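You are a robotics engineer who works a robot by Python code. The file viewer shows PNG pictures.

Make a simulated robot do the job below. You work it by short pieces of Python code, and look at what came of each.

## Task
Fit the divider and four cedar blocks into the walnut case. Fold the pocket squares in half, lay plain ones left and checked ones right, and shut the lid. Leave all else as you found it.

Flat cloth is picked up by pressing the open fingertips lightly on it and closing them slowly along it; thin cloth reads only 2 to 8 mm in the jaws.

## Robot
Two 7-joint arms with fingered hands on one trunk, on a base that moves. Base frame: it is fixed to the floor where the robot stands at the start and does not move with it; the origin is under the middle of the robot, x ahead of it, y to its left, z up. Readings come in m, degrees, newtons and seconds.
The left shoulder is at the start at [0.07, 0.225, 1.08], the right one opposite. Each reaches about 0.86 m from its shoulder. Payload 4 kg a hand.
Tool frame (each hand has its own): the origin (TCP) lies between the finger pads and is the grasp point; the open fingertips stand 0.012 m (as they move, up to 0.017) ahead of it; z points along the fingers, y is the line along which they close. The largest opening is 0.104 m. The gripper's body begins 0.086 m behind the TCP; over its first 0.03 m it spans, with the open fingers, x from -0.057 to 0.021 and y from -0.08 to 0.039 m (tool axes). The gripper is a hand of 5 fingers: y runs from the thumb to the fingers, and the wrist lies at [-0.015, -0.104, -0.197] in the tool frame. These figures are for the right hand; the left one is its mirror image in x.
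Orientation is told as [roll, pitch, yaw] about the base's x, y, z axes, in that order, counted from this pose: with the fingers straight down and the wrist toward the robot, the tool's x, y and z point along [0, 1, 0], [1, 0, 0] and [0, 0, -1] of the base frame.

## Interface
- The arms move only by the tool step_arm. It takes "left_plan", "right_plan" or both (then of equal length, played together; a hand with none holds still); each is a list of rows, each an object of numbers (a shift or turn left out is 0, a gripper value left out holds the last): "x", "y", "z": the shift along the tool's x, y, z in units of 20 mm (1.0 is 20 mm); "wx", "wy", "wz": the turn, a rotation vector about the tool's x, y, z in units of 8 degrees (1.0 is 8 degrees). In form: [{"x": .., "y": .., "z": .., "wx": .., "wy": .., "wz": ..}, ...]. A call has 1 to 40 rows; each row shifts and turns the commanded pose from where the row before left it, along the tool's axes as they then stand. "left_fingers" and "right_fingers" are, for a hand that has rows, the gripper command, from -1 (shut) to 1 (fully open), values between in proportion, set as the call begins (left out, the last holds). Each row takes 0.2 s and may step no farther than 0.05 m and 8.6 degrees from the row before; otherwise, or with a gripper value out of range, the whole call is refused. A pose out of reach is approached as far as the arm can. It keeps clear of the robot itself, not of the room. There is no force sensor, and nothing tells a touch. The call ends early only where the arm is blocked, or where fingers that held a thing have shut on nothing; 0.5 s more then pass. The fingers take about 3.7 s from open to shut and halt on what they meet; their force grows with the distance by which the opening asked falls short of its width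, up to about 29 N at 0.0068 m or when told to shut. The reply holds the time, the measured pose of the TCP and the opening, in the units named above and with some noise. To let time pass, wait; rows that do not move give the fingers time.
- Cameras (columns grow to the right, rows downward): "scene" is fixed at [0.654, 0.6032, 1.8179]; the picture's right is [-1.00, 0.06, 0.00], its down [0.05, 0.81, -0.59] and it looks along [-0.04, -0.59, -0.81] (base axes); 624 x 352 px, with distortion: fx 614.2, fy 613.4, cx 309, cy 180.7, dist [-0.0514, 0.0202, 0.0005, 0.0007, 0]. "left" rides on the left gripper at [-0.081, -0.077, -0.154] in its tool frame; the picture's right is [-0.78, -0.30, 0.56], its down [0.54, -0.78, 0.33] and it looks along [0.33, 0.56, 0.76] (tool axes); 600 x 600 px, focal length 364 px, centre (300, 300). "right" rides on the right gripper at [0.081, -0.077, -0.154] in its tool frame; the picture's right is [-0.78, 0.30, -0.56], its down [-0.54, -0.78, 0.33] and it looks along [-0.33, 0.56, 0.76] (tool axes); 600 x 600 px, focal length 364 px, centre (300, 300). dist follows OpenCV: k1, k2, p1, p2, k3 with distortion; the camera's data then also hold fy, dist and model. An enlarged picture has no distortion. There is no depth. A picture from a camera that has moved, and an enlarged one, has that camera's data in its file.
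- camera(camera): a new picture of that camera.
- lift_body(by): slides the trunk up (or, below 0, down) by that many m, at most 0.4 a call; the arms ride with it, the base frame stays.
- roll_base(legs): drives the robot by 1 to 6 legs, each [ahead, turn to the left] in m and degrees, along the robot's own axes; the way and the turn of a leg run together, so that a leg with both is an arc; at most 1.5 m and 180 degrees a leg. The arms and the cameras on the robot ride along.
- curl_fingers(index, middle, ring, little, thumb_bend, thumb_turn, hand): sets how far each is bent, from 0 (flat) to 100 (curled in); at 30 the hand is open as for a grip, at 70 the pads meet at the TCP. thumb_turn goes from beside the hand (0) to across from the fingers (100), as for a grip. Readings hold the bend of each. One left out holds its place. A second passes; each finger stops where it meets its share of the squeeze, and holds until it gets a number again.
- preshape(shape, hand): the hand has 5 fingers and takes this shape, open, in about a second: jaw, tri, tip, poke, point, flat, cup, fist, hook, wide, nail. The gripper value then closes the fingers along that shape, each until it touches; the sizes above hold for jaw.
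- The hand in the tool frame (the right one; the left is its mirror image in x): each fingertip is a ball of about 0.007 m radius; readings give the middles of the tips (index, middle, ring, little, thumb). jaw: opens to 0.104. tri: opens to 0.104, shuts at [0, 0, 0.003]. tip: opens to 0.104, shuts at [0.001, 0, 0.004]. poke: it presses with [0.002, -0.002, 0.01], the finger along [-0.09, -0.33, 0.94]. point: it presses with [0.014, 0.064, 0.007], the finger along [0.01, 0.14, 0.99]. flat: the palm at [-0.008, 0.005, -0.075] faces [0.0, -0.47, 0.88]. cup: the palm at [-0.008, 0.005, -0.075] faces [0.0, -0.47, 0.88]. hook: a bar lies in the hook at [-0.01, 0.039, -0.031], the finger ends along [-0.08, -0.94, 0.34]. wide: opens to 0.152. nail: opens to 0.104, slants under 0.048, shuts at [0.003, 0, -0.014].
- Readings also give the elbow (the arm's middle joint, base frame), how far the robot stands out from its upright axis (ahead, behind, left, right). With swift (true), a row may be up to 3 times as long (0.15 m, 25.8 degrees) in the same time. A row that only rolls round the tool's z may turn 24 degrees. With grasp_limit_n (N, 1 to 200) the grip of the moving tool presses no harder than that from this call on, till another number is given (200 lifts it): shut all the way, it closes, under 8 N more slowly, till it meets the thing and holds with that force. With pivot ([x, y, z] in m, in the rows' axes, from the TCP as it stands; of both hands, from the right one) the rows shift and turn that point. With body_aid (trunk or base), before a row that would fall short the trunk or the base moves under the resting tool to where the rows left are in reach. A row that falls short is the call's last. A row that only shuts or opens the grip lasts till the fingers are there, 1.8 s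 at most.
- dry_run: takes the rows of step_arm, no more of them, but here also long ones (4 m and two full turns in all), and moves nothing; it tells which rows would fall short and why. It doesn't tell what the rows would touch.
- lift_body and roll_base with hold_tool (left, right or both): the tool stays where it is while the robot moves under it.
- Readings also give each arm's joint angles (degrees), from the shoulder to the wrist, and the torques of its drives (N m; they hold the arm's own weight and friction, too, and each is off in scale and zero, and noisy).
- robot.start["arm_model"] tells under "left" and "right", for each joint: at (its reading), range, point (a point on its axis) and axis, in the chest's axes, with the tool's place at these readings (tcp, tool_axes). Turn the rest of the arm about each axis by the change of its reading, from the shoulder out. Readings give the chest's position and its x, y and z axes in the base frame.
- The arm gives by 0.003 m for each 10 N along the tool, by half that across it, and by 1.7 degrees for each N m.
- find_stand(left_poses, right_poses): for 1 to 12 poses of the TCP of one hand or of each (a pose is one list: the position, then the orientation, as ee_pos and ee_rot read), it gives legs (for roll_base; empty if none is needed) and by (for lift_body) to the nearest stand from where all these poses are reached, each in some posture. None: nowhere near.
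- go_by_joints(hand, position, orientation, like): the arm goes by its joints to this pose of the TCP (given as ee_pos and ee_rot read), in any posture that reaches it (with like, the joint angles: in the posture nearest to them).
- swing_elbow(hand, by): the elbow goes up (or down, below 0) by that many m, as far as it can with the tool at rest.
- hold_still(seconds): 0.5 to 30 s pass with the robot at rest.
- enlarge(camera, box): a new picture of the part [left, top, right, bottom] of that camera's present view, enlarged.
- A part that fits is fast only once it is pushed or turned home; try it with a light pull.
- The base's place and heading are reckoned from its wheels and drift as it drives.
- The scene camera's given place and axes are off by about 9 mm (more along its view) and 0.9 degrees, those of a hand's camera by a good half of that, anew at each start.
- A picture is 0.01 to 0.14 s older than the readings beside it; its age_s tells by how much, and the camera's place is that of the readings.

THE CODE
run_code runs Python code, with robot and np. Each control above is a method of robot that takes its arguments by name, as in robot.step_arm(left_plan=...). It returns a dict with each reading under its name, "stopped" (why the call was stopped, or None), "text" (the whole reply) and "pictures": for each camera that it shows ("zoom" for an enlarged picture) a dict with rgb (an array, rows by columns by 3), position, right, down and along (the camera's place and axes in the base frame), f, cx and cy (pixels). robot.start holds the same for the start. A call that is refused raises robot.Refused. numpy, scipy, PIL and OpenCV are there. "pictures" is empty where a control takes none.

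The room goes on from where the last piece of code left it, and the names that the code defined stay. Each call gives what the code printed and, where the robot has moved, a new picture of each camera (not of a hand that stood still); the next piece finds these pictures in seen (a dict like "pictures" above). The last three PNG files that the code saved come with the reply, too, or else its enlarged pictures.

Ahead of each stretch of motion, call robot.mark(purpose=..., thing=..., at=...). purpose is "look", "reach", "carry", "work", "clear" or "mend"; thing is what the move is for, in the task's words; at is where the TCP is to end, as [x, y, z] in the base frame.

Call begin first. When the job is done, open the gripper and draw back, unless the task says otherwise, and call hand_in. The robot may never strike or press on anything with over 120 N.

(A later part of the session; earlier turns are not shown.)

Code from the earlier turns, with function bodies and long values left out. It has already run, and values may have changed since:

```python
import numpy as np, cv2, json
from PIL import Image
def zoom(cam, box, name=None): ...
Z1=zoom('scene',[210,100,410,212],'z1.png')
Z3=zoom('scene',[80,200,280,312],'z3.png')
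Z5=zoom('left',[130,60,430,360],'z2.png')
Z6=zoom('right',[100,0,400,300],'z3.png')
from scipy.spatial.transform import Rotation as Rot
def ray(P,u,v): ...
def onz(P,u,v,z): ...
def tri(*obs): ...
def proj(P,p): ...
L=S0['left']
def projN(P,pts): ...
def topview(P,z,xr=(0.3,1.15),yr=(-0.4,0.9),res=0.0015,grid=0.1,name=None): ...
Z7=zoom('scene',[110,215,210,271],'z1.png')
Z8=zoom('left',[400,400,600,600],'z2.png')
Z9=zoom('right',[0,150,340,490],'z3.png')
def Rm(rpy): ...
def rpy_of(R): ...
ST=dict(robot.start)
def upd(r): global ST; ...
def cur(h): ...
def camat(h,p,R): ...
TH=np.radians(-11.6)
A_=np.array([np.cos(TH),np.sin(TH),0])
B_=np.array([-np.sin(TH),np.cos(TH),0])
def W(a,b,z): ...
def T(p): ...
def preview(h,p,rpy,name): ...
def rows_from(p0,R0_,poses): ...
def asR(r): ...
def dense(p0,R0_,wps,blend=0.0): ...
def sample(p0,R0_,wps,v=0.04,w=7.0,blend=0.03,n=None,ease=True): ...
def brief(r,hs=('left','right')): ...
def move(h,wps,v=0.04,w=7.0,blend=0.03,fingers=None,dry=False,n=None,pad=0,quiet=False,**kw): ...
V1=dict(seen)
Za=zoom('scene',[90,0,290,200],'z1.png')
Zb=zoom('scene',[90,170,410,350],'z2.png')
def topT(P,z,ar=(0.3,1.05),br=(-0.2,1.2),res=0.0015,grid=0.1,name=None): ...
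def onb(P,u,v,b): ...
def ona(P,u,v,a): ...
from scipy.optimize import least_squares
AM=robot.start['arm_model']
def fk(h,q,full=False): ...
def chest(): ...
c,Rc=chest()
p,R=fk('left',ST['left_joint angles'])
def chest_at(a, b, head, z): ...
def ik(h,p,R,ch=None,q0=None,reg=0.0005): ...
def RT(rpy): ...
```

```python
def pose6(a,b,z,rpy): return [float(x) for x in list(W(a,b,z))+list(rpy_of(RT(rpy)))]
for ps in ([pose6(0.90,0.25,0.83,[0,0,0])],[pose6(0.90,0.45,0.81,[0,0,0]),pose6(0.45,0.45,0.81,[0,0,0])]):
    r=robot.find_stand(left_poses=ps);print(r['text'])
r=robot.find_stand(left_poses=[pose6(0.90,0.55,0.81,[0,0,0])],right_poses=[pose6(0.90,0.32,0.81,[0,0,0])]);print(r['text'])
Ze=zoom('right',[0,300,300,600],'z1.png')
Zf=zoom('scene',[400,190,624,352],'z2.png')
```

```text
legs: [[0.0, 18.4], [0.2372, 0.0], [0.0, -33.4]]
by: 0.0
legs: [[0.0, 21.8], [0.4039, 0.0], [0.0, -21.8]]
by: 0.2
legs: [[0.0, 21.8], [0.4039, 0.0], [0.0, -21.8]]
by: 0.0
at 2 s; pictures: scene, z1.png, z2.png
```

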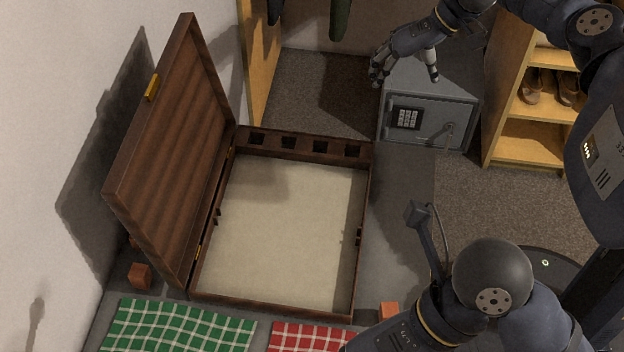

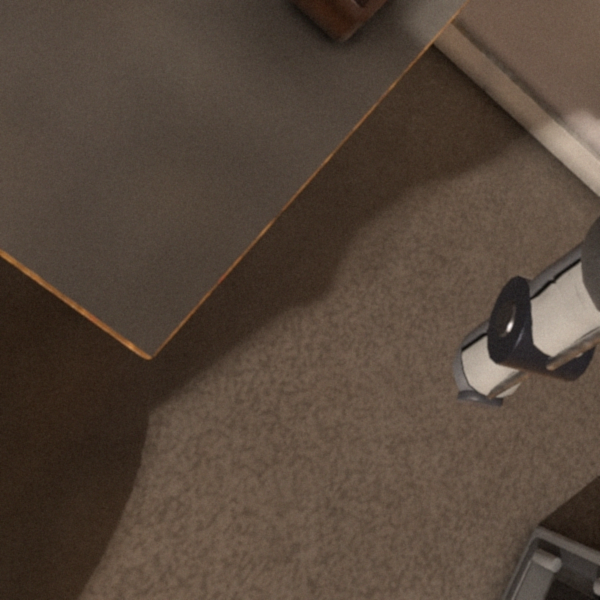

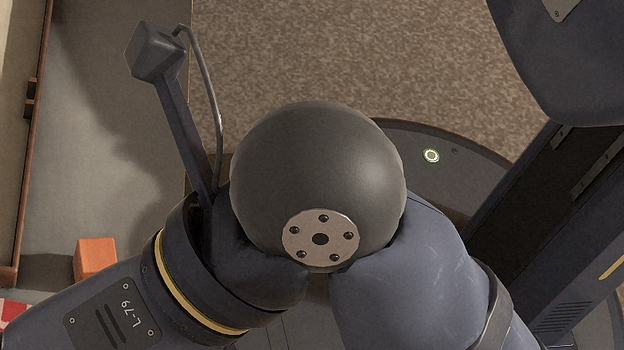

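```python
# hand mask for left camera (open jaw)
maskL=np.zeros((600,600),np.uint8)
cv2.fillPoly(maskL,[np.array([(0,300),(50,262),(120,222),(175,215),(250,238),(288,268),(240,310),(225,345),(270,410),(325,445),(355,485),(345,518),(280,502),(225,475),(122,425),(80,500),(0,580)])],1)
def lid_hit(o,q):
    t=np.linspace(0,1,120)[:,None];p=o+t*(q-o)
    a=p@A_;b=p@B_;z=p[:,2]
    ao=0.823+0.18*(z-0.845)
    lid=(b>-0.115)&(b<0.285)&(z>0.84)&(z<1.128)&(a<ao)&(a>ao-0.025)
    case=(b>-0.115)&(b<0.285)&(z<0.845)&(a<0.80)&(a>0.505)
    return (lid|case).any()
G=[W(a,b,0.815) for a in np.arange(0.84,0.96,0.02) for b in np.arange(-0.12,0.28,0.04)]
def vis(h,p,R):
    P=camat(h,p,R);n=0
    for q in G:
        if (q-P['position'])@P['along']<0.05: continue
        u,v=proj(P,q)
        if not(5<u<595 and 5<v<595): continue
        if maskL[int(v),int(u) if h=='left' else 599-int(u)]: continue
        if lid_hit(P['position'],q): continue
        n+=1
    return n/len(G)
rng=np.random.default_rng(0)
def search(ch,N=1500):
    out=[]
    for i in range(N):
        a=rng.uniform(0.65,0.88);b=rng.uniform(0.38,0.65);z=rng.uniform(0.92,1.15)
        rpy=[rng.uniform(-60,20),rng.uniform(-30,20),rng.uniform(-80,-10)]
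        R=RT(rpy);p=W(a,b,z)
        wr=p+R@np.array([0.015,-0.104,-0.197])
        sh=ch[0]+ch[1]@np.array([0.07,0.225,0])
        if np.linalg.norm(wr-sh)>0.63: continue
        v=vis('left',p,R)
        if v>0.2:
            q,e,_=ik('left',p,R,ch)
            if e<1e-3: out.append((round(v,2),np.round([a,b,z],2),np.round(rpy),np.round(q)))
    out.sort(key=lambda x:-x[0]);return out[:6]
for ch in [chest(),chest_at(0.05,0.15,-15,1.08),chest_at(0.2,0.15,0,1.08)]:
    for o in search(ch,3000): print(o)
    print()
```

```text
(0.27, array([0.8 , 0.64, 0.92]), array([ 12., -26., -45.]), array([ 68.,  67., -46.,  30., 124., -65., -83.]))
(0.25, array([0.76, 0.51, 0.99]), array([-57., -20., -15.]), array([ 64.,  61., -32.,  33., 131., -82., -27.]))
(0.23, array([0.68, 0.57, 1.01]), array([-54.,   9., -17.]), array([  73.,   70.,  -40.,   37.,  116., -100.,   -5.]))
(0.23, array([0.82, 0.54, 0.95]), array([-26., -30., -20.]), array([ 64.,  61., -36.,  36., 123., -65., -49.]))
(0.22, array([0.78, 0.61, 0.95]), array([-10., -19., -32.]), array([ 74.,  65., -43.,  32., 111., -77., -56.]))
(0.22, array([0.74, 0.46, 0.93]), array([-59., -11., -16.]), array([ 49.,  64., -34.,  49., 137., -73., -21.]))

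(0.8, array([0.86, 0.46, 0.96]), array([-56.,   3., -23.]), array([ 76.,  36., -39.,  30., 108., -91., -10.]))
(0.77, array([0.85, 0.47, 0.93]), array([-58.,   2., -21.]), array([ 69.,  39., -37.,  33., 112., -88., -11.]))
(0.75, array([0.83, 0.44, 0.94]), array([-50.,  12., -31.]), array([ 77.,  35., -44.,  32., 104., -99., -10.]))
(0.75, array([0.88, 0.39, 0.93]), array([-43.,  18., -10.]), array([ 74.,  34., -46.,  48.,  92., -83.,  17.]))
(0.7, array([0.86, 0.45, 0.94]), array([-37.,   7., -27.]), array([ 79.,  35., -46.,  35.,  97., -90., -15.]))
(0.63, array([0.87, 0.41, 0.95]), array([-35.,  12., -16.]), array([ 77.,  35., -47.,  50.,  90., -85.,   9.]))
at 2 s; pictures: none, as the robot has not moved
```

```python
tp=W(0.30,0.50,1.08);tR=RT([0,0,-20])
q,e,P=ik('left',tp,tR);print(q,e)
r=move('left',[(tp,tR)],dry=True)
if 'every row' in r['text']:
    robot.mark(purpose='look',thing='room under the table',at=list(map(float,tp)))
    move('left',[(tp,tR)])
```

```text
[ 79.9695  92.8745 -42.5994 106.4669 110.9878 -89.2337 -11.1225] 8.112872084503586e-06
9 every row is in reach
left fingertips at the last pose, as now bent (base frame): [[0.441, 0.394, 1.077], [0.451, 0.408, 1.076], [0.46, 0.422, 1.08], [0.466, 0.436, 1.099], [0.344, 0.46, 1.079]]
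left pos [0.3952 0.4294 1.0807] T [0.3008 0.5001 1.0807] rot [0.1, 0.1, -31.4] w 0.1037 q [78.5, 92.7, -40.9, 106.5, 110.7, -89.5, -10.7] elb [0.071, 0.555, 1.094]
stopped None clock 4.1 chest [0.0003, 0.0001, 1.0787] base [0.0029, 0.0068, -0.1]
at 4 s; pictures: scene, left
```

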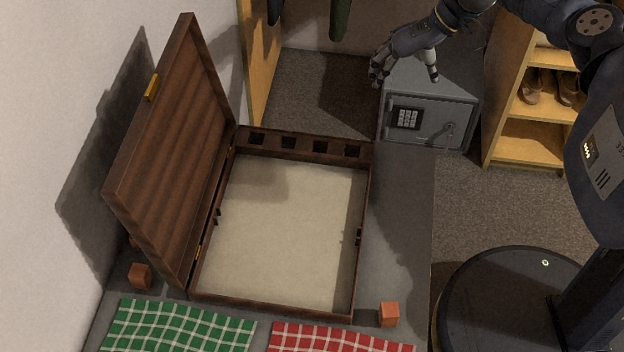

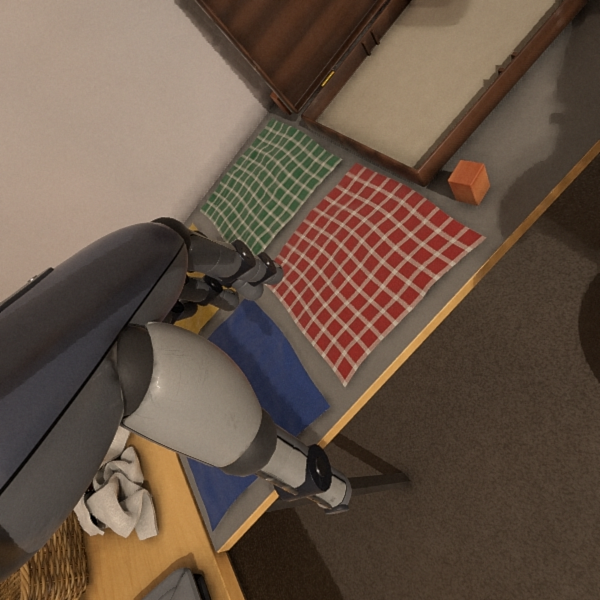

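```python
V2=dict(seen)
print('foot',T(onz(V2['left'],410,479,0)))
print('edge',T(onz(V2['left'],218,551,0.80)),T(onz(V2['left'],595,143,0.80)))
print('edge bottom',T(ona(V2['left'],226,552,0.378)))
Zg=zoom('left',[200,380,420,600],'z1.png')
Zh=zoom('scene',[400,80,624,352],'z2.png')
im=V2['left']['rgb'].astype(float);im=np.clip(255*(im/255)**0.55,0,255).astype(np.uint8);Image.fromarray(im).resize((900,900)).save('z3.png')
```

```text
foot [0.4292 0.8047 0.    ]
edge [0.3916 0.85   0.8   ] [0.3769 0.1592 0.8   ]
edge bottom [0.378  0.8293 0.8098]
at 4 s; pictures: z1.png, z2.png, z3.png
```

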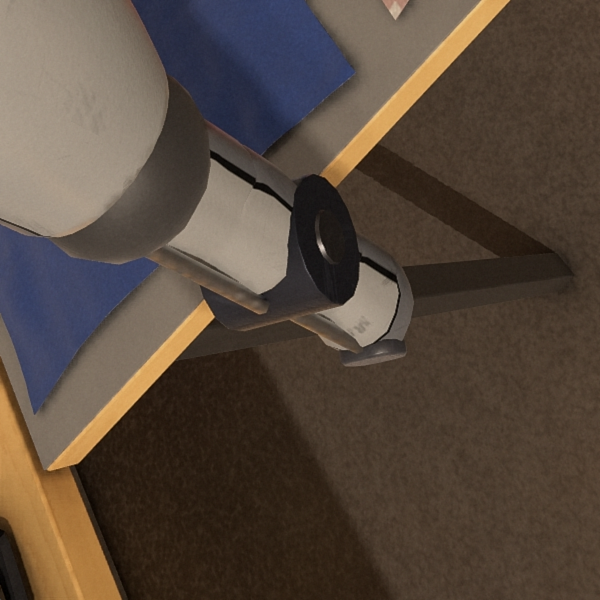

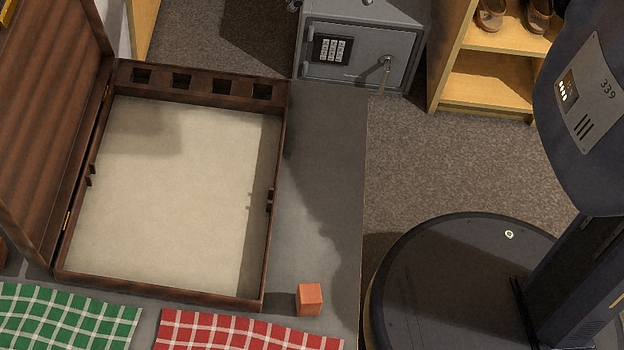

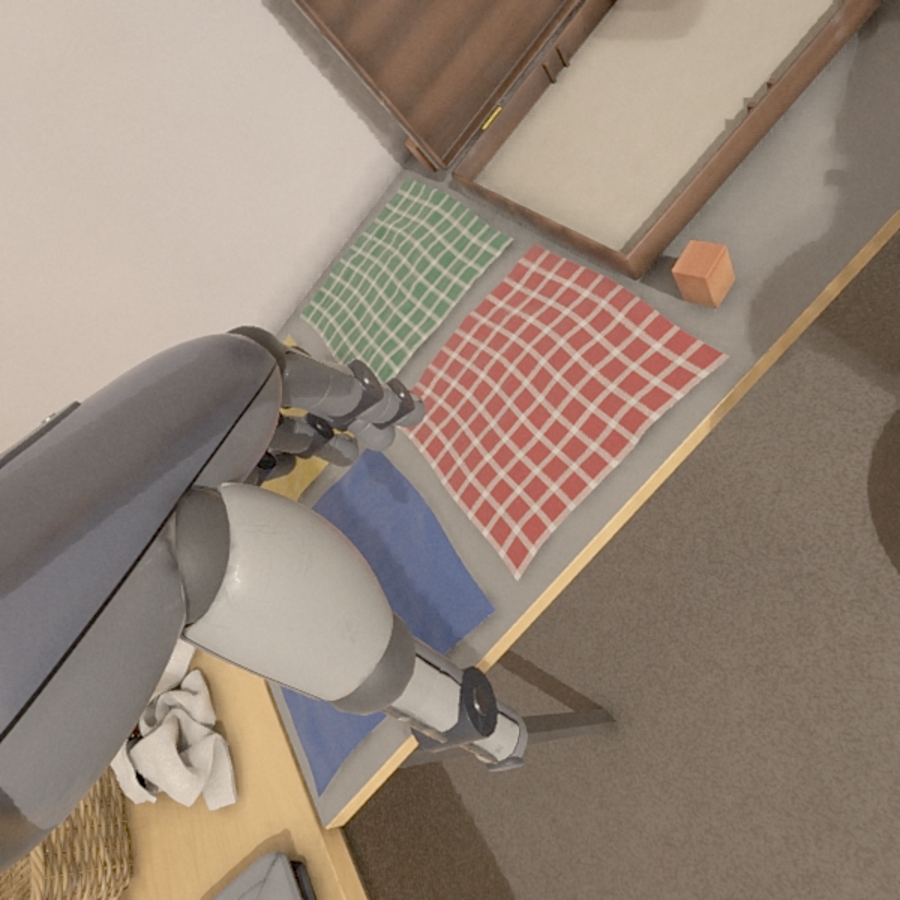

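```python
print('chest front',onb(V2['scene'],563,150,0.0),onb(V2['scene'],575,215,0.0),onb(V2['scene'],605,247,0.0),'col',onb(V2['scene'],560,300,0.0))
Zi=zoom('left',[390,100,510,220],'z1.png')
Zj=zoom('left',[250,20,400,170],'z2.png')
Zk=zoom('scene',[320,280,424,340],'z3.png')
```

```text
chest front [ 0.1728 -0.0355  0.9938] [ 0.0888 -0.0182  0.8044] [-0.0074  0.0015  0.7014] col [ 0.0009 -0.0002  0.4402]
at 4 s; pictures: z1.png, z2.png, z3.png
```

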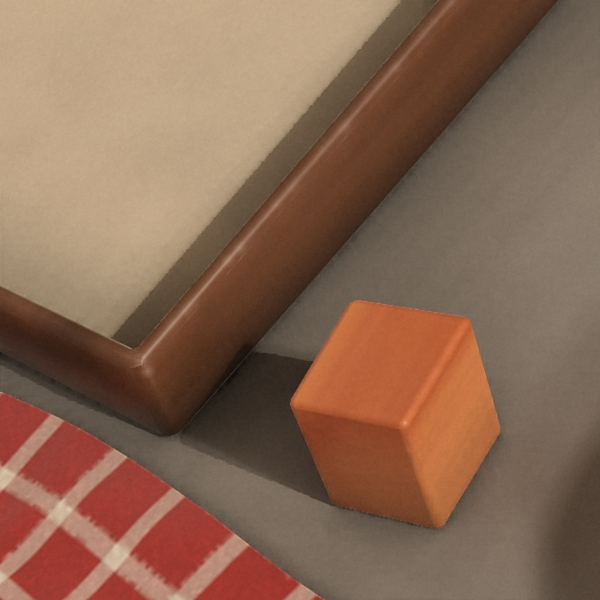

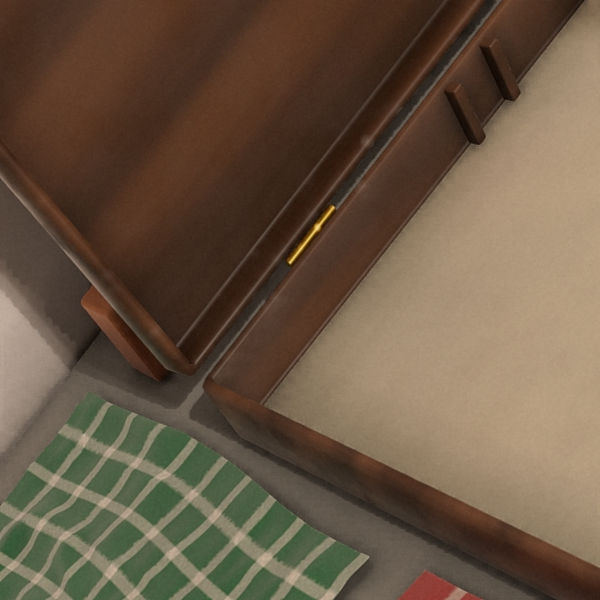

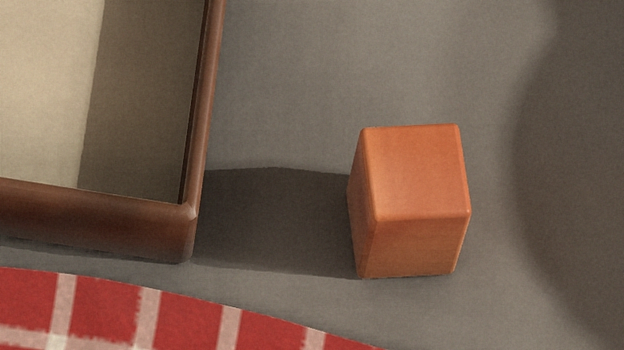

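```python
CORR={'left':np.zeros(6),'right':np.zeros(6),'scene':np.zeros(6)}
def corr(P,cam,c=None):
    c=CORR[cam] if c is None else c
    M=np.array([P['right'],P['down'],P['along']],float).T
    U,_,Vt=np.linalg.svd(M);M=U@Vt
    M2=M@Rot.from_rotvec(c[3:]).as_matrix()
    Q=dict(P);Q['position']=np.array(P['position'])+M@c[:3];Q['right'],Q['down'],Q['along']=M2.T
    return Q
L1=V1['left'];L2=V2['left'];S2=V2['scene']
l,r_,s='left','right','scene'
OBS={
'blkFL':[(l,Z8,226,385),(l,Zi,290,405),(s,Zk,374,219)],
'blkFR':[(l,Z8,366,337),(l,Zi,355,300),(s,Zk,362,127)],
'blkNR':[(l,Z8,463,513),(l,Zi,472,318),(s,Zk,459,123)],
'blkNL':[(l,Z8,310,555),(l,Zi,405,431),(s,Zk,471,213)],
'blkNLb':[(l,Zi,440,529),(s,Zk,454,274)],
'blkFLb':[(l,Zi,334,506),(s,Zk,361,279)],
'inNL':[(l,Z8,160,104),(l,Zi,133,350),(s,Zk,180,204)],
'botNL':[(l,Zi,168,436),(s,Zk,190,262)],
'ribFL':[(l,Zj,452,88),(s,Z3,421,53),(r_,Z6,180,37),(l,L,537,69)],
'ribFR':[(l,Zj,489,44),(s,Z3,429,24),(r_,Z6,209,68),(l,L,567,53)],
'hingeL1':[(l,Zj,290,263),(s,Z7,534,280),(l,L,425,120)],
'hingeL2':[(l,Zj,333,207),(s,Z7,560,188),(l,L,455,103)],
'redNL':[(l,L1,372,472),(l,L2,345,386)],
'redFR':[(l,Z5,540,474),(l,Zj,427,572),(s,Zb,359,292)],
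'redNR':[(l,L2,486,238),(s,S2,416,345)],
'grNR':[(l,Z5,510,430),(l,Zj,369,555),(s,Zb,327,292)],
'grFR':[(l,Z5,428,111),(l,Zj,88,392),(s,Zb,66,246)],
'grFL':[(l,Z5,166,275),(l,L1,409,117),(l,L2,198,207)],
'grNL':[(l,Z5,163,565),(l,L1,391,262)],
'floorFL':[(l,Zj,262,403),(s,Zb,207,233)],
's1NR':[(r_,Z9,335,227),(s,Z1,470,144)],'s1FR':[(r_,Z9,373,191),(s,Z1,422,139)],'s1FL':[(r_,Z9,331,150),(s,Z1,418,176)],'s1NL':[(r_,Z9,291,184),(s,Z1,465,181)],
's4NR':[(r_,Z6,394,360),(s,Z1,172,105)],'s4FR':[(r_,Z6,417,338),(s,Z1,127,100)],'s4FL':[(r_,Z6,386,299),(s,Z1,117,135)],'s4NL':[(r_,Z6,362,319),(s,Z1,163,140)],
'tabNR':[(r_,Ze,150,357),(s,Zh,367,96)],
}
def BA(OBS,cams=('left','right','scene'),extra=None):
    names=list(OBS);x0=[tri(*[(corr(P,c),u,v) for c,P,u,v in OBS[n]])[0] for n in names]
    x0=np.r_[np.concatenate([CORR[c] for c in cams]),np.ravel(x0)];k=6*len(cams)
    def res(x):
        C=dict(CORR);C.update({c:x[6*i:6*i+6] for i,c in enumerate(cams)});out=[]
        for i,n in enumerate(names):
            for c,P,u,v in OBS[n]:
                sg=max(0.8,P['f']/1000*1.2)
                out+=list((proj(corr(P,c,C[c]),x[k+3*i:k+3*i+3])-[u,v])/sg)
        for c in cams:
            st,sr=(0.007,np.radians(0.6)) if c=='scene' else (0.003,np.radians(0.35))
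            out+=list(C[c][:3]/st)+list(C[c][3:]/sr)
        if extra: out+=extra({n:x[k+3*i:k+3*i+3] for i,n in enumerate(names)},C)
        return np.array(out)
    so=least_squares(res,x0,loss='soft_l1',x_scale=0.01)
    x=so.x
    C={c:x[6*i:6*i+6] for i,c in enumerate(cams)}
    PT={n:x[k+3*i:k+3*i+3] for i,n in enumerate(names)}
    return C,PT,so
def ex(PT,C):
    zt=[PT[n][2] for n in('blkNLb','blkFLb','botNL','tabNR')]
    zs=[PT[n][2] for n in PT if n[0]=='s']
    zb=[PT[n][2] for n in('blkFL','blkFR','blkNL','blkNR')]
    return list((np.array(zt)-np.mean(zt))/0.001)+list((np.array(zs)-np.mean(zs))/0.0005)+list((np.array(zb)-np.mean(zb))/0.0005)+[(PT['ribFL'][2]-PT['ribFR'][2])/0.0005,(PT['hingeL1'][2]-PT['hingeL2'][2])/0.0005]
C,PT,so=BA(OBS,extra=ex)
for c in C: print(c,C[c][:3],np.degrees(C[c][3:]))
for n in PT: print(n,T(PT[n]),[np.round(proj(corr(P,c,C[c]),PT[n])-[u,v],1).tolist() for c,P,u,v in OBS[n]])
```

```text
left [0.0038 0.0031 0.0016] [ 0.0763  0.0837 -0.1627]
right [ 0.0011 -0.0006 -0.0032] [0.0448 0.7051 0.2605]
scene [-0.0051 -0.0014 -0.0022] [0.2591 0.1973 0.2386]
blkFL [0.458  0.282  0.8465] [[0.0, -0.1], [0.4, 0.3], [0.5, 0.4]]
blkFR [0.4638 0.253  0.8463] [[0.1, 0.2], [-1.1, -0.2], [-0.6, -0.4]]
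blkNR [0.4351 0.2478 0.8465] [[0.1, -0.1], [-0.0, 0.9], [-0.2, -0.7]]
blkNL [0.4294 0.2765 0.8463] [[-0.5, -0.1], [1.6, -1.7], [2.2, 1.7]]
blkNLb [0.43   0.2764 0.8025] [[-0.0, 0.0], [0.1, -0.2]]
blkFLb [0.4575 0.2821 0.8024] [[-0.1, -0.3], [0.9, 0.9]]
inNL [0.5141 0.2797 0.8354] [[-0.6, -0.4], [3.7, -0.1], [2.5, -0.4]]
botNL [0.5116 0.2842 0.803 ] [[1.0, 0.5], [-6.6, 0.6]]
ribFL [0.7903 0.1139 0.8345] [[1.0, 0.4], [-0.5, -0.7], [0.3, -0.5], [0.1, 0.2]]
ribFR [0.7895 0.0914 0.8346] [[-1.0, -0.0], [1.0, -1.6], [-0.5, 0.7], [-0.3, -0.3]]
hingeL1 [0.803  0.2108 0.8385] [[-0.4, -0.4], [-2.3, -6.4], [0.0, 1.0]]
hingeL2 [0.8025 0.181  0.8385] [[0.0, -0.5], [-2.1, -1.3], [-0.0, 0.4]]
redNL [0.4044 0.5562 0.8035] [[0.4, 0.1], [-0.4, 0.2]]
redFR [0.6472 0.2946 0.8031] [[0.4, 0.6], [-2.0, -0.3], [-1.9, -0.5]]
redNR [0.3947 0.3061 0.8015] [[0.1, -0.4], [0.0, 0.8]]
grNR [0.6735 0.301  0.8093] [[0.2, 0.1], [-1.1, 0.2], [0.1, -0.4]]
grFR [0.9186 0.2922 0.8134] [[0.5, -0.5], [-3.0, 1.0], [2.4, 1.3]]
grFL [0.9397 0.5376 0.8091] [[-0.5, -0.2], [0.6, -0.1], [0.7, 2.6]]
grNL [0.6884 0.553  0.8027] [[-0.0, -0.1], [-0.0, 0.2]]
floorFL [0.7955 0.2602 0.8102] [[0.2, -0.5], [-0.1, 1.0]]
s1NR [ 0.528  -0.0968  0.8356] [[0.0, 0.1], [-0.6, 1.9]]
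s1FR [ 0.5591 -0.0975  0.8355] [[0.1, -0.0], [1.1, 1.3]]
s1FL [ 0.5599 -0.0683  0.8354] [[-0.1, -0.0], [-0.6, -2.0]]
s1NL [ 0.5295 -0.068   0.8355] [[-0.2, 0.0], [-1.6, -1.7]]
s4NR [ 0.7285 -0.1038  0.8354] [[0.4, -0.2], [3.2, 2.2]]
s4FR [ 0.7604 -0.1046  0.8354] [[0.4, -0.2], [2.1, 1.5]]
s4FL [ 0.7633 -0.0744  0.8355] [[-0.1, 0.1], [-0.7, -0.3]]
s4NL [ 0.7321 -0.0738  0.8356] [[-0.1, 0.2], [-1.1, 0.3]]
tabNR [ 0.3698 -0.136   0.8021] [[-0.1, -0.1], [0.1, -5.0]]
at 4 s; pictures: none, as the robot has not moved
```

```python
CORR.update(C)
ZT=0.8025
TC=TH+np.radians(-1.8)
AC=np.array([np.cos(TC),np.sin(TC),0]);BC=np.array([-np.sin(TC),np.cos(TC),0]);UP=np.array([0,0,1.])
H0=(PT['ribFL']+PT['ribFR'])/2; hg=(PT['hingeL1']+PT['hingeL2'])/2
H0=H0+AC*((hg-H0)@AC);H0[2]=hg[2]     # hinge point in line with the divider slot
def Cf(p): d=np.array(p)-H0; return np.array([d@AC,d@BC,np.array(p)[2]])
def CW(a,b,z): return np.array([*(H0+a*AC+b*BC)[:2],z])
def RC(rpy): return Rot.from_euler('z',TC).as_matrix()@Rm(rpy)
for n in PT: print(n,Cf(PT[n]))
def onCb(P,u,v,b):
    o,d=ray(P,u,v); return o+d*(b-(o-H0)@BC)/(d@BC)
for nm,(P,u,v,b) in dict(lidL_top_out=(Zb,24,47,0.175),lidL_top_in=(Zb,54,45,0.175),lidL_bot_out=(Zb,162,230,0.175),lidL_bot_in=(Zb,187,232,0.175),
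    lidR_top_out=(Za,297,24,-0.222),lidR_top_in=(Za,319,23,-0.222),lidR_bot_in=(Za,394,215,-0.222)).items():
    print(nm,Cf(onCb(corr(P,'scene'),u,v,b)))
print('wall',T(onz(corr(Z3,'scene'),60,350,ZT)),T(onz(corr(Z3,'scene'),150,105,ZT)),T(onz(corr(Z5,'left'),412,88,ZT)),T(onz(corr(Zj,'left'),75,368,ZT)))
def lidpt(th,r,t,b):
    th=np.radians(th);e=-AC*np.cos(th)+UP*np.sin(th);n=AC*np.sin(th)+UP*np.cos(th)
    return H0+e*r+n*t+BC*b
def lid_front(th,b=-0.13,off=None):
    off=np.interp(th,[20,100],[15,-20]) if off is None else off
    return lidpt(th,0.27,0.012,b),RC([0,th-90+off,0])
for ch in [chest_at(0.15,0.13,-8,1.2),chest_at(0.15,0.13,0,1.25),chest_at(0.17,0.13,-15,1.2)]:
    q=None
    for th in(100,80,60,40,25):
        p,R=lid_front(th);q,e,P=ik('right',p,R,ch,q);print(th,np.round(q),round(e,4),'elb',T(P[3]),'wr',T(P[5]))
    print()
```

```text
blkFL [-0.3473  0.1689  0.8465]
blkFR [-0.3406  0.14    0.8463]
blkNR [-0.3691  0.1339  0.8465]
blkNL [-0.3757  0.1625  0.8463]
blkNLb [-0.3751  0.1624  0.8025]
blkFLb [-0.3478  0.1689  0.8024]
inNL [-0.2912  0.1683  0.8354]
botNL [-0.2938  0.1727  0.803 ]
ribFL [-0.0099  0.0113  0.8345]
ribFR [-0.01   -0.0113  0.8346]
hingeL1 [-0.0002  0.1085  0.8385]
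hingeL2 [0.0002 0.0787 0.8385]
redNL [-0.4095  0.4412  0.8035]
redFR [-0.1586  0.1874  0.8031]
redNR [-0.4113  0.191   0.8015]
grNR [-0.1325  0.1946  0.8093]
grFR [0.1127 0.1935 0.8134]
grFL [0.1261 0.4394 0.8091]
grNL [-0.1256  0.447   0.8027]
floorFL [-0.0093  0.1576  0.8102]
s1NR [-0.2655 -0.2075  0.8356]
s1FR [-0.2343 -0.2073  0.8355]
s1FL [-0.2344 -0.1781  0.8354]
s1NL [-0.2649 -0.1787  0.8355]
s4NR [-0.0648 -0.2083  0.8354]
s4FR [-0.0329 -0.208   0.8354]
s4FL [-0.031  -0.1778  0.8355]
s4NL [-0.0622 -0.1781  0.8356]
tabNR [-0.4223 -0.2517  0.8021]
lidL_top_out [0.0749 0.175  1.1193]
lidL_top_in [0.0499 0.175  1.1277]
lidL_bot_out [0.023  0.175  0.8422]
lidL_bot_in [-0.0012  0.175   0.8463]
lidR_top_out [ 0.0767 -0.222   1.1234]
lidR_top_in [ 0.0527 -0.222   1.1278]
lidR_bot_in [ 0.002  -0.222   0.8459]
wall [0.9584 0.3217 0.8025] [0.9581 0.1556 0.8025] [0.965  0.3012 0.8025] [0.9608 0.2784 0.8025]
100 [ 79.  15. -56.  73.  38. -80.  39.] 0.0 elb [ 0.4946 -0.2147  1.1495] wr [ 0.7169 -0.0402  1.2785]
80 [ 71.  27. -56. 107.  28. -87.  54.] 0.0 elb [ 0.4544 -0.2762  1.1105] wr [ 0.5915 -0.0362  1.2526]
60 [ 60.  35. -61. 132.  10. -91.  66.] 0.0 elb [ 0.4084 -0.3116  1.0702] wr [ 0.4767 -0.0327  1.1887]
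40 [ 44.  40. -75. 142. -26. -89.  74.] 0.0104 elb [ 0.3469 -0.3226  1.0116] wr [ 0.3922 -0.0243  1.0856]
25 [ 32.  44. -87. 140. -55. -85.  84.] 0.0 elb [ 0.2888 -0.3349  0.9878] wr [ 0.336  -0.0282  1.002 ]

100 [ 70.  28. -53.  84.  34. -80.  43.] 0.0 elb [ 0.5055 -0.2338  1.1587] wr [ 0.7168 -0.0402  1.2785]
80 [ 61.  39. -53. 115.  23. -86.  58.] 0.0001 elb [ 0.4589 -0.2885  1.129 ] wr [ 0.5915 -0.0363  1.2526]
60 [ 48.  46. -59. 137.   1. -89.  70.] 0.0 elb [ 0.406  -0.3207  1.0964] wr [ 0.4767 -0.0326  1.1887]
40 [ 29.  49. -73. 142. -39. -87.  80.] 0.0085 elb [ 0.3376 -0.3306  1.0504] wr [ 0.3889 -0.026   1.0838]
25 [ 18.  50. -82. 135. -66. -85.  92.] 0.0 elb [ 0.2929 -0.3342  1.034 ] wr [ 0.336  -0.0282  1.002 ]

100 [ 80.   7. -58.  70.  39. -78.  39.] 0.0001 elb [ 0.4889 -0.2122  1.156 ] wr [ 0.7167 -0.0402  1.2784]
80 [ 72.  20. -60. 105.  28. -86.  54.] 0.0 elb [ 0.4494 -0.2755  1.1145] wr [ 0.5915 -0.0362  1.2526]
60 [ 63.  28. -65. 130.  10. -90.  65.] 0.0 elb [ 0.4037 -0.3106  1.0707] wr [ 0.4767 -0.0327  1.1887]
40 [ 48.  35. -80. 142. -24. -89.  73.] 0.0026 elb [ 0.3408 -0.3262  1.0146] wr [ 0.3865 -0.0284  1.0901]
25 [ 37.  39. -93. 139. -54. -84.  84.] 0.0 elb [ 0.2832 -0.3339  0.985 ] wr [ 0.336  -0.0282  1.002 ]
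at 4 s; pictures: none, as the robot has not moved
```

```python
def lid_side(th,r=0.23,phi=20,off=0,depth=0.022):
    t=np.radians(th+off);e=-AC*np.cos(t)+UP*np.sin(t);n=AC*np.sin(t)+UP*np.cos(t)
    z=BC*np.cos(np.radians(phi))-e*np.sin(np.radians(phi));y=n;x=np.cross(y,z)
    return lidpt(th,r,0.012,-0.222+depth),np.array([x,y,z]).T
for ch in [chest_at(0.15,0.13,-8,1.2),chest_at(0.15,0.13,-8,1.08),chest_at(0.17,0.13,-20,1.2)]:
  for phi in (0,25,45):
    q=None;print('phi',phi)
    for th in(100,75,50,28):
        p,R=lid_side(th,phi=phi,off=np.interp(th,[25,100],[15,0]));q,e,P=ik('right',p,R,ch,q);print(th,np.round(q),round(e,4),'elb',T(P[3]),'wr',T(P[5]),'cam',T(camat('right',p,R)['position']))
  print()
```

```text
phi 0
100 [ 53.  21. -20.  52. 105. -60.  24.] 0.0 elb [ 0.4286 -0.2488  1.0273] wr [ 0.7336 -0.2931  1.0663] cam [ 0.7791 -0.2517  1.1557]
75 [ 31.  25.  -9.  80. 112. -55.  10.] 0.0001 elb [ 0.34   -0.2602  0.9526] wr [ 0.6391 -0.29    1.0309] cam [ 0.6515 -0.2477  1.13  ]
50 [ 14.  19.   2.  89. 122. -63. -18.] 0.0 elb [ 0.2665 -0.2247  0.9032] wr [ 0.5658 -0.2878  0.9572] cam [ 0.5436 -0.2443  1.0541]
28 [  7.  13.   8.  82. 129. -80. -45.] 0.0 elb [ 0.2364 -0.1882  0.8846] wr [ 0.5307 -0.2867  0.8698] cam [ 0.4802 -0.2423  0.955 ]
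phi 25
100 [ 62.  23. -28.  53.  89. -67.  27.] 0.0002 elb [ 0.4481 -0.2619  1.0732] wr [ 0.7486 -0.2813  1.1498] cam [ 0.7907 -0.2035  1.2126]
75 [ 37.  35. -19.  91.  91. -53.  24.] 0.0001 elb [ 0.3407 -0.3098  0.993 ] wr [ 0.6249 -0.2775  1.1144] cam [ 0.643  -0.1988  1.1869]
50 [ 10.  34.  -4. 107. 103. -43.  -7.] 0.0 elb [ 0.2297 -0.2921  0.9325] wr [ 0.5239 -0.2743  1.0306] cam [ 0.5162 -0.1948  1.1041]
28 [ -5.  20.   7. 104. 118. -55. -47.] 0.0001 elb [ 0.1659 -0.2129  0.8893] wr [ 0.4685 -0.2726  0.9271] cam [ 0.4391 -0.1924  0.994 ]
phi 45
100 [ 70.  22. -35.  53.  76. -74.  27.] 0.0001 elb [ 0.4657 -0.2566  1.109 ] wr [ 0.76   -0.2467  1.208 ] cam [ 0.7972 -0.1499  1.24  ]
75 [ 45.  40. -27.  98.  72. -58.  36.] 0.0 elb [ 0.3548 -0.3311  1.0295] wr [ 0.6158 -0.2422  1.1726] cam [ 0.6398 -0.145   1.2143]
50 [ 14.  50. -17. 120.  68. -30.  27.] 0.0001 elb [ 0.2228 -0.3587  0.9941] wr [ 0.4954 -0.2384  1.0819] cam [ 0.504  -0.1407  1.1282]
28 [  7.  66. -41. 119.  64.  19.  17.] 0.0001 elb [ 0.1781 -0.4004  1.0571] wr [ 0.426  -0.2362  0.9669] cam [ 0.4202 -0.1381  1.0128]

phi 0
100 [ 62.  23. -19.  58.  99. -63.  40.] 0.0 elb [ 0.4473 -0.2608  0.9502] wr [ 0.7336 -0.2931  1.0663] cam [ 0.7791 -0.2517  1.1557]
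75 [ 41.  27.  -9.  87. 104. -55.  30.] 0.0001 elb [ 0.373  -0.2793  0.871 ] wr [ 0.6391 -0.29    1.0309] cam [ 0.6515 -0.2477  1.13  ]
50 [ 21.  23.   3. 101. 114. -57.   3.] 0.0 elb [ 0.2982 -0.248   0.8046] wr [ 0.5659 -0.2878  0.9572] cam [ 0.5436 -0.2443  1.0541]
28 [ 10.  14.  11. 100. 124. -70. -25.] 0.0 elb [ 0.251  -0.1962  0.7695] wr [ 0.5307 -0.2867  0.8698] cam [ 0.4802 -0.2423  0.955 ]
phi 25
100 [ 74.  23. -27.  52.  86. -75.  36.] 0.0002 elb [ 0.47   -0.2614  1.0137] wr [ 0.7486 -0.2813  1.1497] cam [ 0.7907 -0.2035  1.2126]
75 [ 51.  35. -18.  92.  87. -62.  38.] 0.0001 elb [ 0.3839 -0.3169  0.9224] wr [ 0.6249 -0.2775  1.1145] cam [ 0.643  -0.1988  1.1869]
50 [ 23.  39.  -3. 114.  93. -47.  19.] 0.0 elb [ 0.2764 -0.3216  0.849 ] wr [ 0.5239 -0.2744  1.0306] cam [ 0.5162 -0.1948  1.1041]
28 [  1.  26.   9. 118. 109. -48. -22.] 0.0001 elb [ 0.1925 -0.2529  0.7858] wr [ 0.4685 -0.2726  0.927 ] cam [ 0.4391 -0.1924  0.994 ]
phi 45
100 [ 84.  20. -34.  47.  76. -83.  31.] 0.0001 elb [ 0.4856 -0.245   1.0625] wr [ 0.76   -0.2467  1.208 ] cam [ 0.7972 -0.1499  1.24  ]
75 [ 61.  37. -26.  96.  74. -71.  43.] 0.0 elb [ 0.401  -0.3273  0.9649] wr [ 0.6157 -0.2422  1.1726] cam [ 0.6398 -0.145   1.2143]
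50 [ 30.  49. -12. 124.  68. -48.  40.] 0.0 elb [ 0.2775 -0.3649  0.9002] wr [ 0.4954 -0.2384  1.0818] cam [ 0.504  -0.1407  1.1282]
28 [ -4.  55.  -5. 132.  71. -13.  16.] 0.0001 elb [ 0.1568 -0.3698  0.8881] wr [ 0.426  -0.2362  0.9669] cam [ 0.4202 -0.1381  1.0128]

phi 0
100 [ 61.   5. -22.  37. 102. -63.  17.] 0.0001 elb [ 0.4301 -0.227   1.0561] wr [ 0.7335 -0.293   1.0663] cam [ 0.7791 -0.2517  1.1557]
75 [ 39.  12. -16.  72. 107. -60.   8.] 0.0 elb [ 0.3416 -0.2377  0.9588] wr [ 0.6392 -0.2901  1.0309] cam [ 0.6515 -0.2477  1.13  ]
50 [ 22.  10.  -7.  82. 116. -67. -18.] 0.0 elb [ 0.2704 -0.2067  0.906 ] wr [ 0.5659 -0.2878  0.9572] cam [ 0.5436 -0.2443  1.0541]
28 [ 15.   7.  -2.  76. 124. -82. -45.] 0.0 elb [ 0.2406 -0.1772  0.888 ] wr [ 0.5307 -0.2867  0.8698] cam [ 0.4802 -0.2423  0.955 ]
phi 25
100 [ 70.   6. -31.  38.  87. -68.  19.] 0.0001 elb [ 0.445  -0.2373  1.1011] wr [ 0.7487 -0.2814  1.1498] cam [ 0.7907 -0.2035  1.2126]
75 [ 45.  20. -26.  83.  87. -57.  21.] 0.0 elb [ 0.3402 -0.285   0.9903] wr [ 0.6249 -0.2775  1.1144] cam [ 0.643  -0.1988  1.1869]
50 [ 21.  24. -16. 101.  98. -49.  -6.] 0.0001 elb [ 0.233  -0.2674  0.9218] wr [ 0.5238 -0.2743  1.0307] cam [ 0.5162 -0.1948  1.1041]
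28 [  4.  16.  -6.  99. 114. -57. -46.] 0.0001 elb [ 0.1688 -0.2029  0.8844] wr [ 0.4685 -0.2726  0.927 ] cam [ 0.4391 -0.1924  0.994 ]
phi 45
100 [ 76.   5. -39.  38.  76. -72.  20.] 0.0001 elb [ 0.458  -0.2305  1.1369] wr [ 0.7599 -0.2467  1.208 ] cam [ 0.7972 -0.1499  1.24  ]
75 [ 52.  24. -35.  91.  70. -61.  32.] 0.0 elb [ 0.3508 -0.3094  1.025 ] wr [ 0.6158 -0.2422  1.1726] cam [ 0.6398 -0.145   1.2143]
50 [ 26.  36. -28. 114.  68. -38.  20.] 0.0 elb [ 0.2224 -0.3259  0.9623] wr [ 0.4954 -0.2384  1.0818] cam [ 0.504  -0.1407  1.1282]
28 [  2.  36. -23. 115. 108. -21. -43.] 0.0001 elb [ 0.1226 -0.2918  0.9296] wr [ 0.426  -0.2362  0.967 ] cam [ 0.4202 -0.1381  1.0128]
at 4 s; pictures: none, as the robot has not moved
```

```python
robot.mark(purpose='reach',thing='lid',at=[float(x) for x in lid_side(100,phi=25)[0]])
r=upd(robot.lift_body(by=0.11));print(r['stopped'])
r=upd(robot.roll_base(legs=[[0,28.2],[0.234,0],[0,-49.8]]))
print(r['text']);print(T(ST['chest position']),np.degrees(np.arctan2(*np.array(ST['chest axes'])[0][1::-1])-TH))
```

```text
None
clock: 11.5
left_ee_pos: [0.718, 0.3916, 1.1904]
left_ee_rot: [0.1, 0.0, -50.9]
left_gripper_width: 0.1037
left_shape: jaw
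left_bend: [30.0, 30.0, 30.0, 30.0, 30.0, 97.0]
left_fingertips: [[-0.0067, 0.0582, 0.0034], [0.0112, 0.0591, 0.0031], [0.0289, 0.0602, -0.0006], [0.0436, 0.0572, -0.0195], [0.0002, -0.0599, 0.0021]]
left_joint angles: [83.0, 92.9, -45.8, 106.7, 110.8, -89.0, -11.2]
left_joint torques: [6.32, 2.99, 5.47, -0.85, 0.13, 0.94, 0.02]
left_elbow: [0.452, 0.618, 1.205]
right_ee_pos: [0.5075, -0.2621, 1.0736]
right_ee_rot: [-0.1, 0.1, -19.3]
right_gripper_width: 0.1037
right_shape: jaw
right_bend: [30.0, 30.0, 30.0, 30.0, 30.0, 97.0]
right_fingertips: [[0.0055, 0.0576, 0.0026], [-0.0114, 0.0586, 0.0041], [-0.0281, 0.0596, 0.0003], [-0.0429, 0.0576, -0.0188], [-0.0003, -0.0584, 0.0013]]
right_joint angles: [56.4, 66.9, -31.8, 140.4, 67.9, -100.2, 58.6]
right_joint torques: [9.58, 4.34, 5.85, -0.77, -0.66, 0.18, 0.11]
right_elbow: [0.215, -0.443, 1.128]
trunk travel left (down, up): [-0.686, 0.254]
robot x, y, heading: [0.2065, 0.1166, -19.3]
stands out: [0.49, 0.27, 0.62, 0.6]
chest position: [0.2037, 0.1167, 1.1912]
chest axes: [[0.9441, -0.3295, -0.0001], [0.3295, 0.9441, -0.0005], [0.0002, 0.0004, 1.0]]
[0.1761 0.1553 1.1912] -7.639479600564723
at 12 s; pictures: scene, right, left
```

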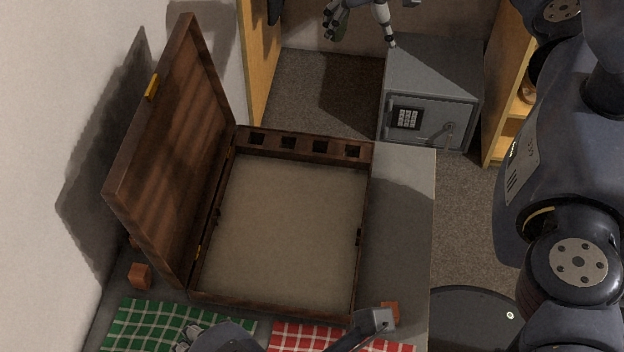

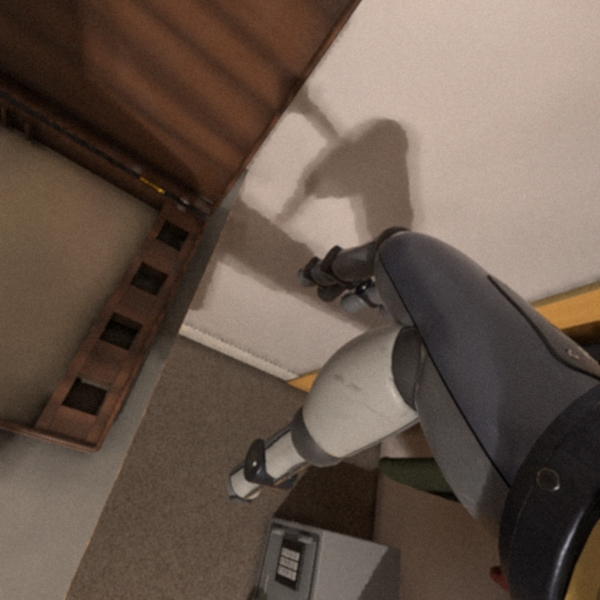

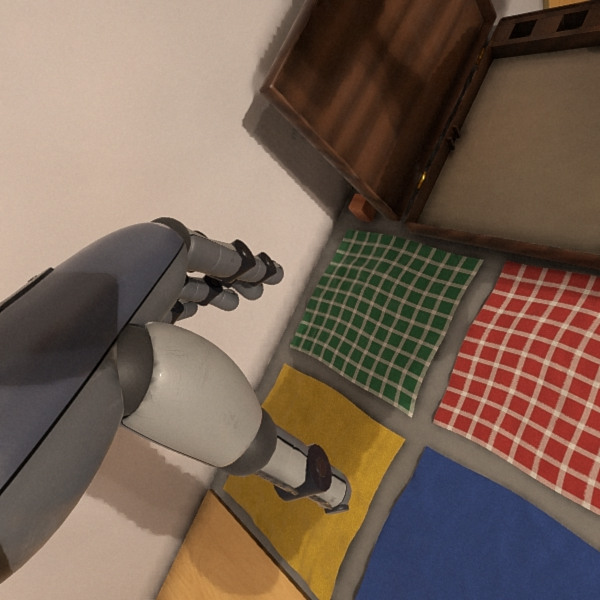

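```python
V3=dict(seen)
def line3(im,P,p,q,col=(0,255,255),n=2):
    p=np.array(p);q=np.array(q)
    if min((p-P['position'])@P['along'],(q-P['position'])@P['along'])<0.01: return
    a=proj(P,p);b=proj(P,q)
    if np.abs(np.r_[a,b]).max()>2e4: return
    cv2.line(im,tuple(np.round(a*16).astype(int).tolist()),tuple(np.round(b*16).astype(int).tolist()),col,1,cv2.LINE_AA,4)
def poly3(im,P,pts,col=(0,255,255)):
    for i in range(len(pts)): line3(im,P,pts[i],pts[(i+1)%len(pts)],col)
SOCK_A=[-0.2498,-0.1825,-0.1152,-0.0478];SOCK_B=-0.193
def draw_case(P,cam,name,th=100):
    P=corr(P,cam);im=P['rgb'].copy()
    poly3(im,P,[CW(a,b,0.8355) for a,b in[(-0.297,0.175),(-0.001,0.175),(-0.001,-0.222),(-0.297,-0.222)]])
    for a in SOCK_A: poly3(im,P,[CW(a+i*.015,SOCK_B+j*.015,0.8355) for i,j in[(-1,-1),(-1,1),(1,1),(1,-1)]],(0,255,0))
    if th is not None:
        for t in(0,0.024): poly3(im,P,[lidpt(th,r,t,b) for r,b in[(0.002,0.175),(0.295,0.175),(0.295,-0.222),(0.002,-0.222)]],(255,255,0))
    Image.fromarray(im).save(name)
Zl=zoom('right',[20,150,320,450]);Zm=zoom('left',[250,0,600,350])
draw_case(Zl,'right','z1.png');draw_case(Zm,'left','z2.png');draw_case(V3['scene'],'scene','z3.png')
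```

```text
at 12 s; pictures: z1.png, z2.png, z3.png
```

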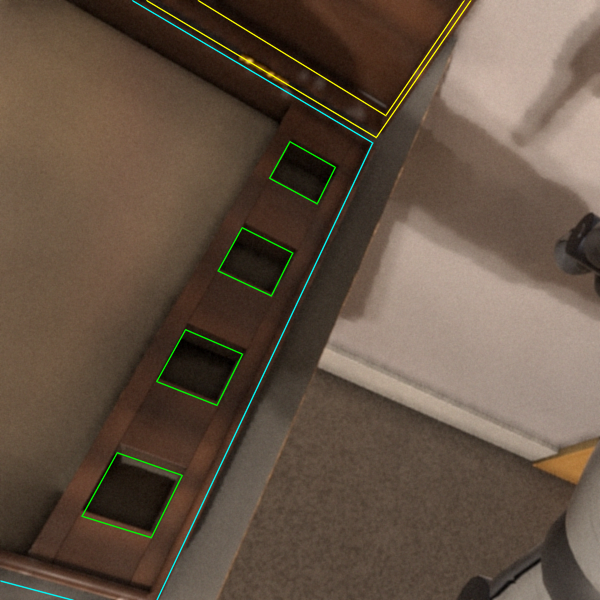

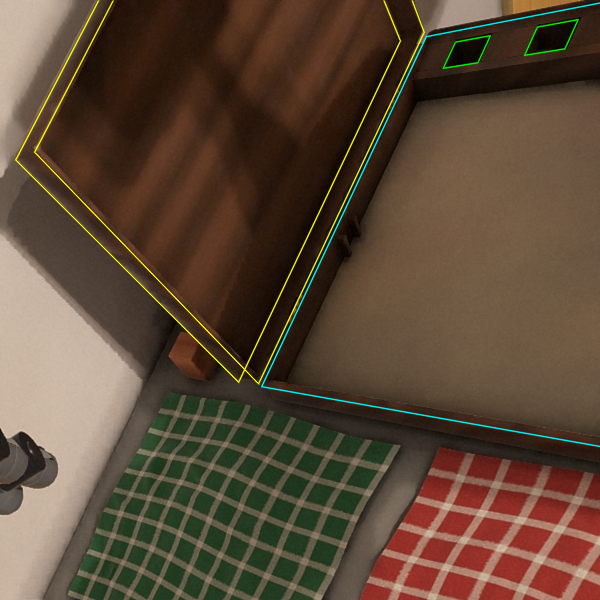

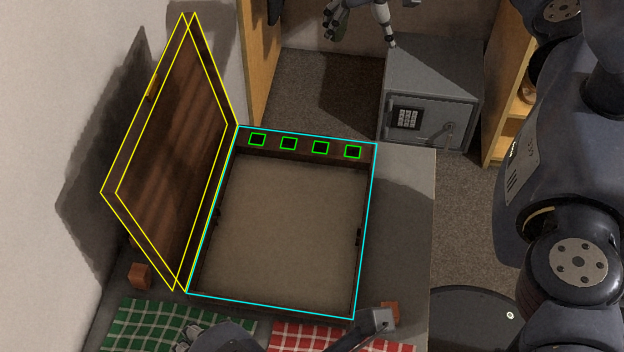

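```python
def lidpose(th,back=0.0):
    p,R=lid_side(th,phi=25,off=np.interp(th,[25,100],[15,0]),depth=0.026)
    return p-R[:,2]*back,R
wps=[lidpose(100,0.10),lidpose(100)]+[lidpose(t) for t in range(95,29,-5)]
r=move('right',wps,dry=True)
print(T(lidpose(100,0.1)[0]),rpy_of(lidpose(100)[1]))
```

```text
21 every row is in reach
right fingertips at the last pose, as now bent (base frame): [[0.608, -0.21, 1.009], [0.618, -0.219, 0.998], [0.625, -0.232, 0.989], [0.622, -0.255, 0.983], [0.532, -0.195, 0.921]]
[ 0.8499 -0.186   1.1046] [ 65.   10.  -13.4]
at 12 s; pictures: scene
```

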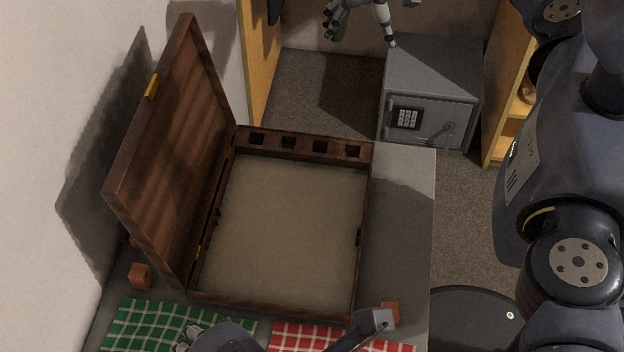

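```python
robot.mark(purpose='reach',thing='lid',at=[float(x) for x in lidpose(100)[0]])
p1,R1=lidpose(100,0.09)
r=move('right',[(W(0.72,-0.21,1.10),RC([40,5,0])),(p1,R1)],fingers=0.4,blend=0.06)
print(r['right_fingertips'])
```

```text
right pos [ 0.7969 -0.3442  1.1002] T [ 0.8498 -0.1769  1.1002] rot [65.3, 10.0, -13.2] w 0.0743 q [68.8, 30.6, -24.7, 44.3, 93.5, -78.2, 20.3] elb [0.403, -0.362, 1.104]
stopped None clock 14.2 chest [0.2033, 0.1163, 1.1912] base [0.2065, 0.1166, -19.3]
[[0.0059, 0.0427, 0.0043], [-0.0106, 0.0438, 0.0036], [-0.0267, 0.0442, 0.0003], [-0.0428, 0.0457, -0.0145], [0.0002, -0.0445, 0.0031]]
at 14 s; pictures: scene, right
```

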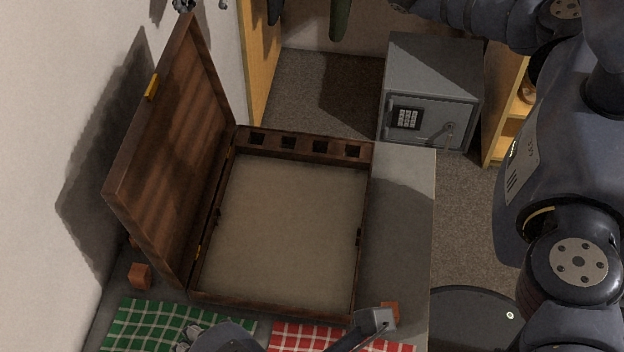

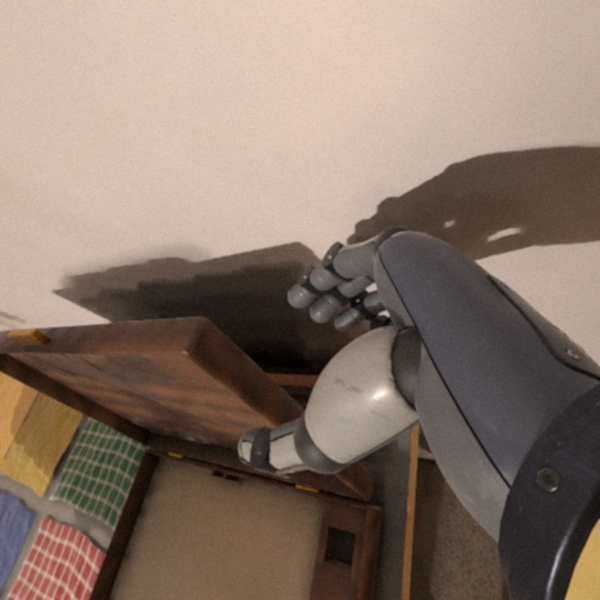

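```python
V4=dict(seen)
Zn=zoom('right',[220,310,360,450],'z1.png')
draw_case(V4['right'],'right','z2.png')
for u,v in[(268,373),(317,375),(280,385),(312,388)]:
    print(T(onz(corr(V4['right'],'right'),u,v,ZT+0.01)),T(onz(corr(V4['right'],'right'),u,v,ZT+0.03)))
```

```text
[0.9492 0.074  0.8125] [0.9422 0.0576 0.8325]
[ 0.946  -0.0158  0.8125] [ 0.9391 -0.028   0.8325]
[0.9303 0.046  0.8125] [0.9241 0.0309 0.8325]
[ 0.9268 -0.011   0.8125] [ 0.9208 -0.0234  0.8325]
at 14 s; pictures: z1.png, z2.png
```

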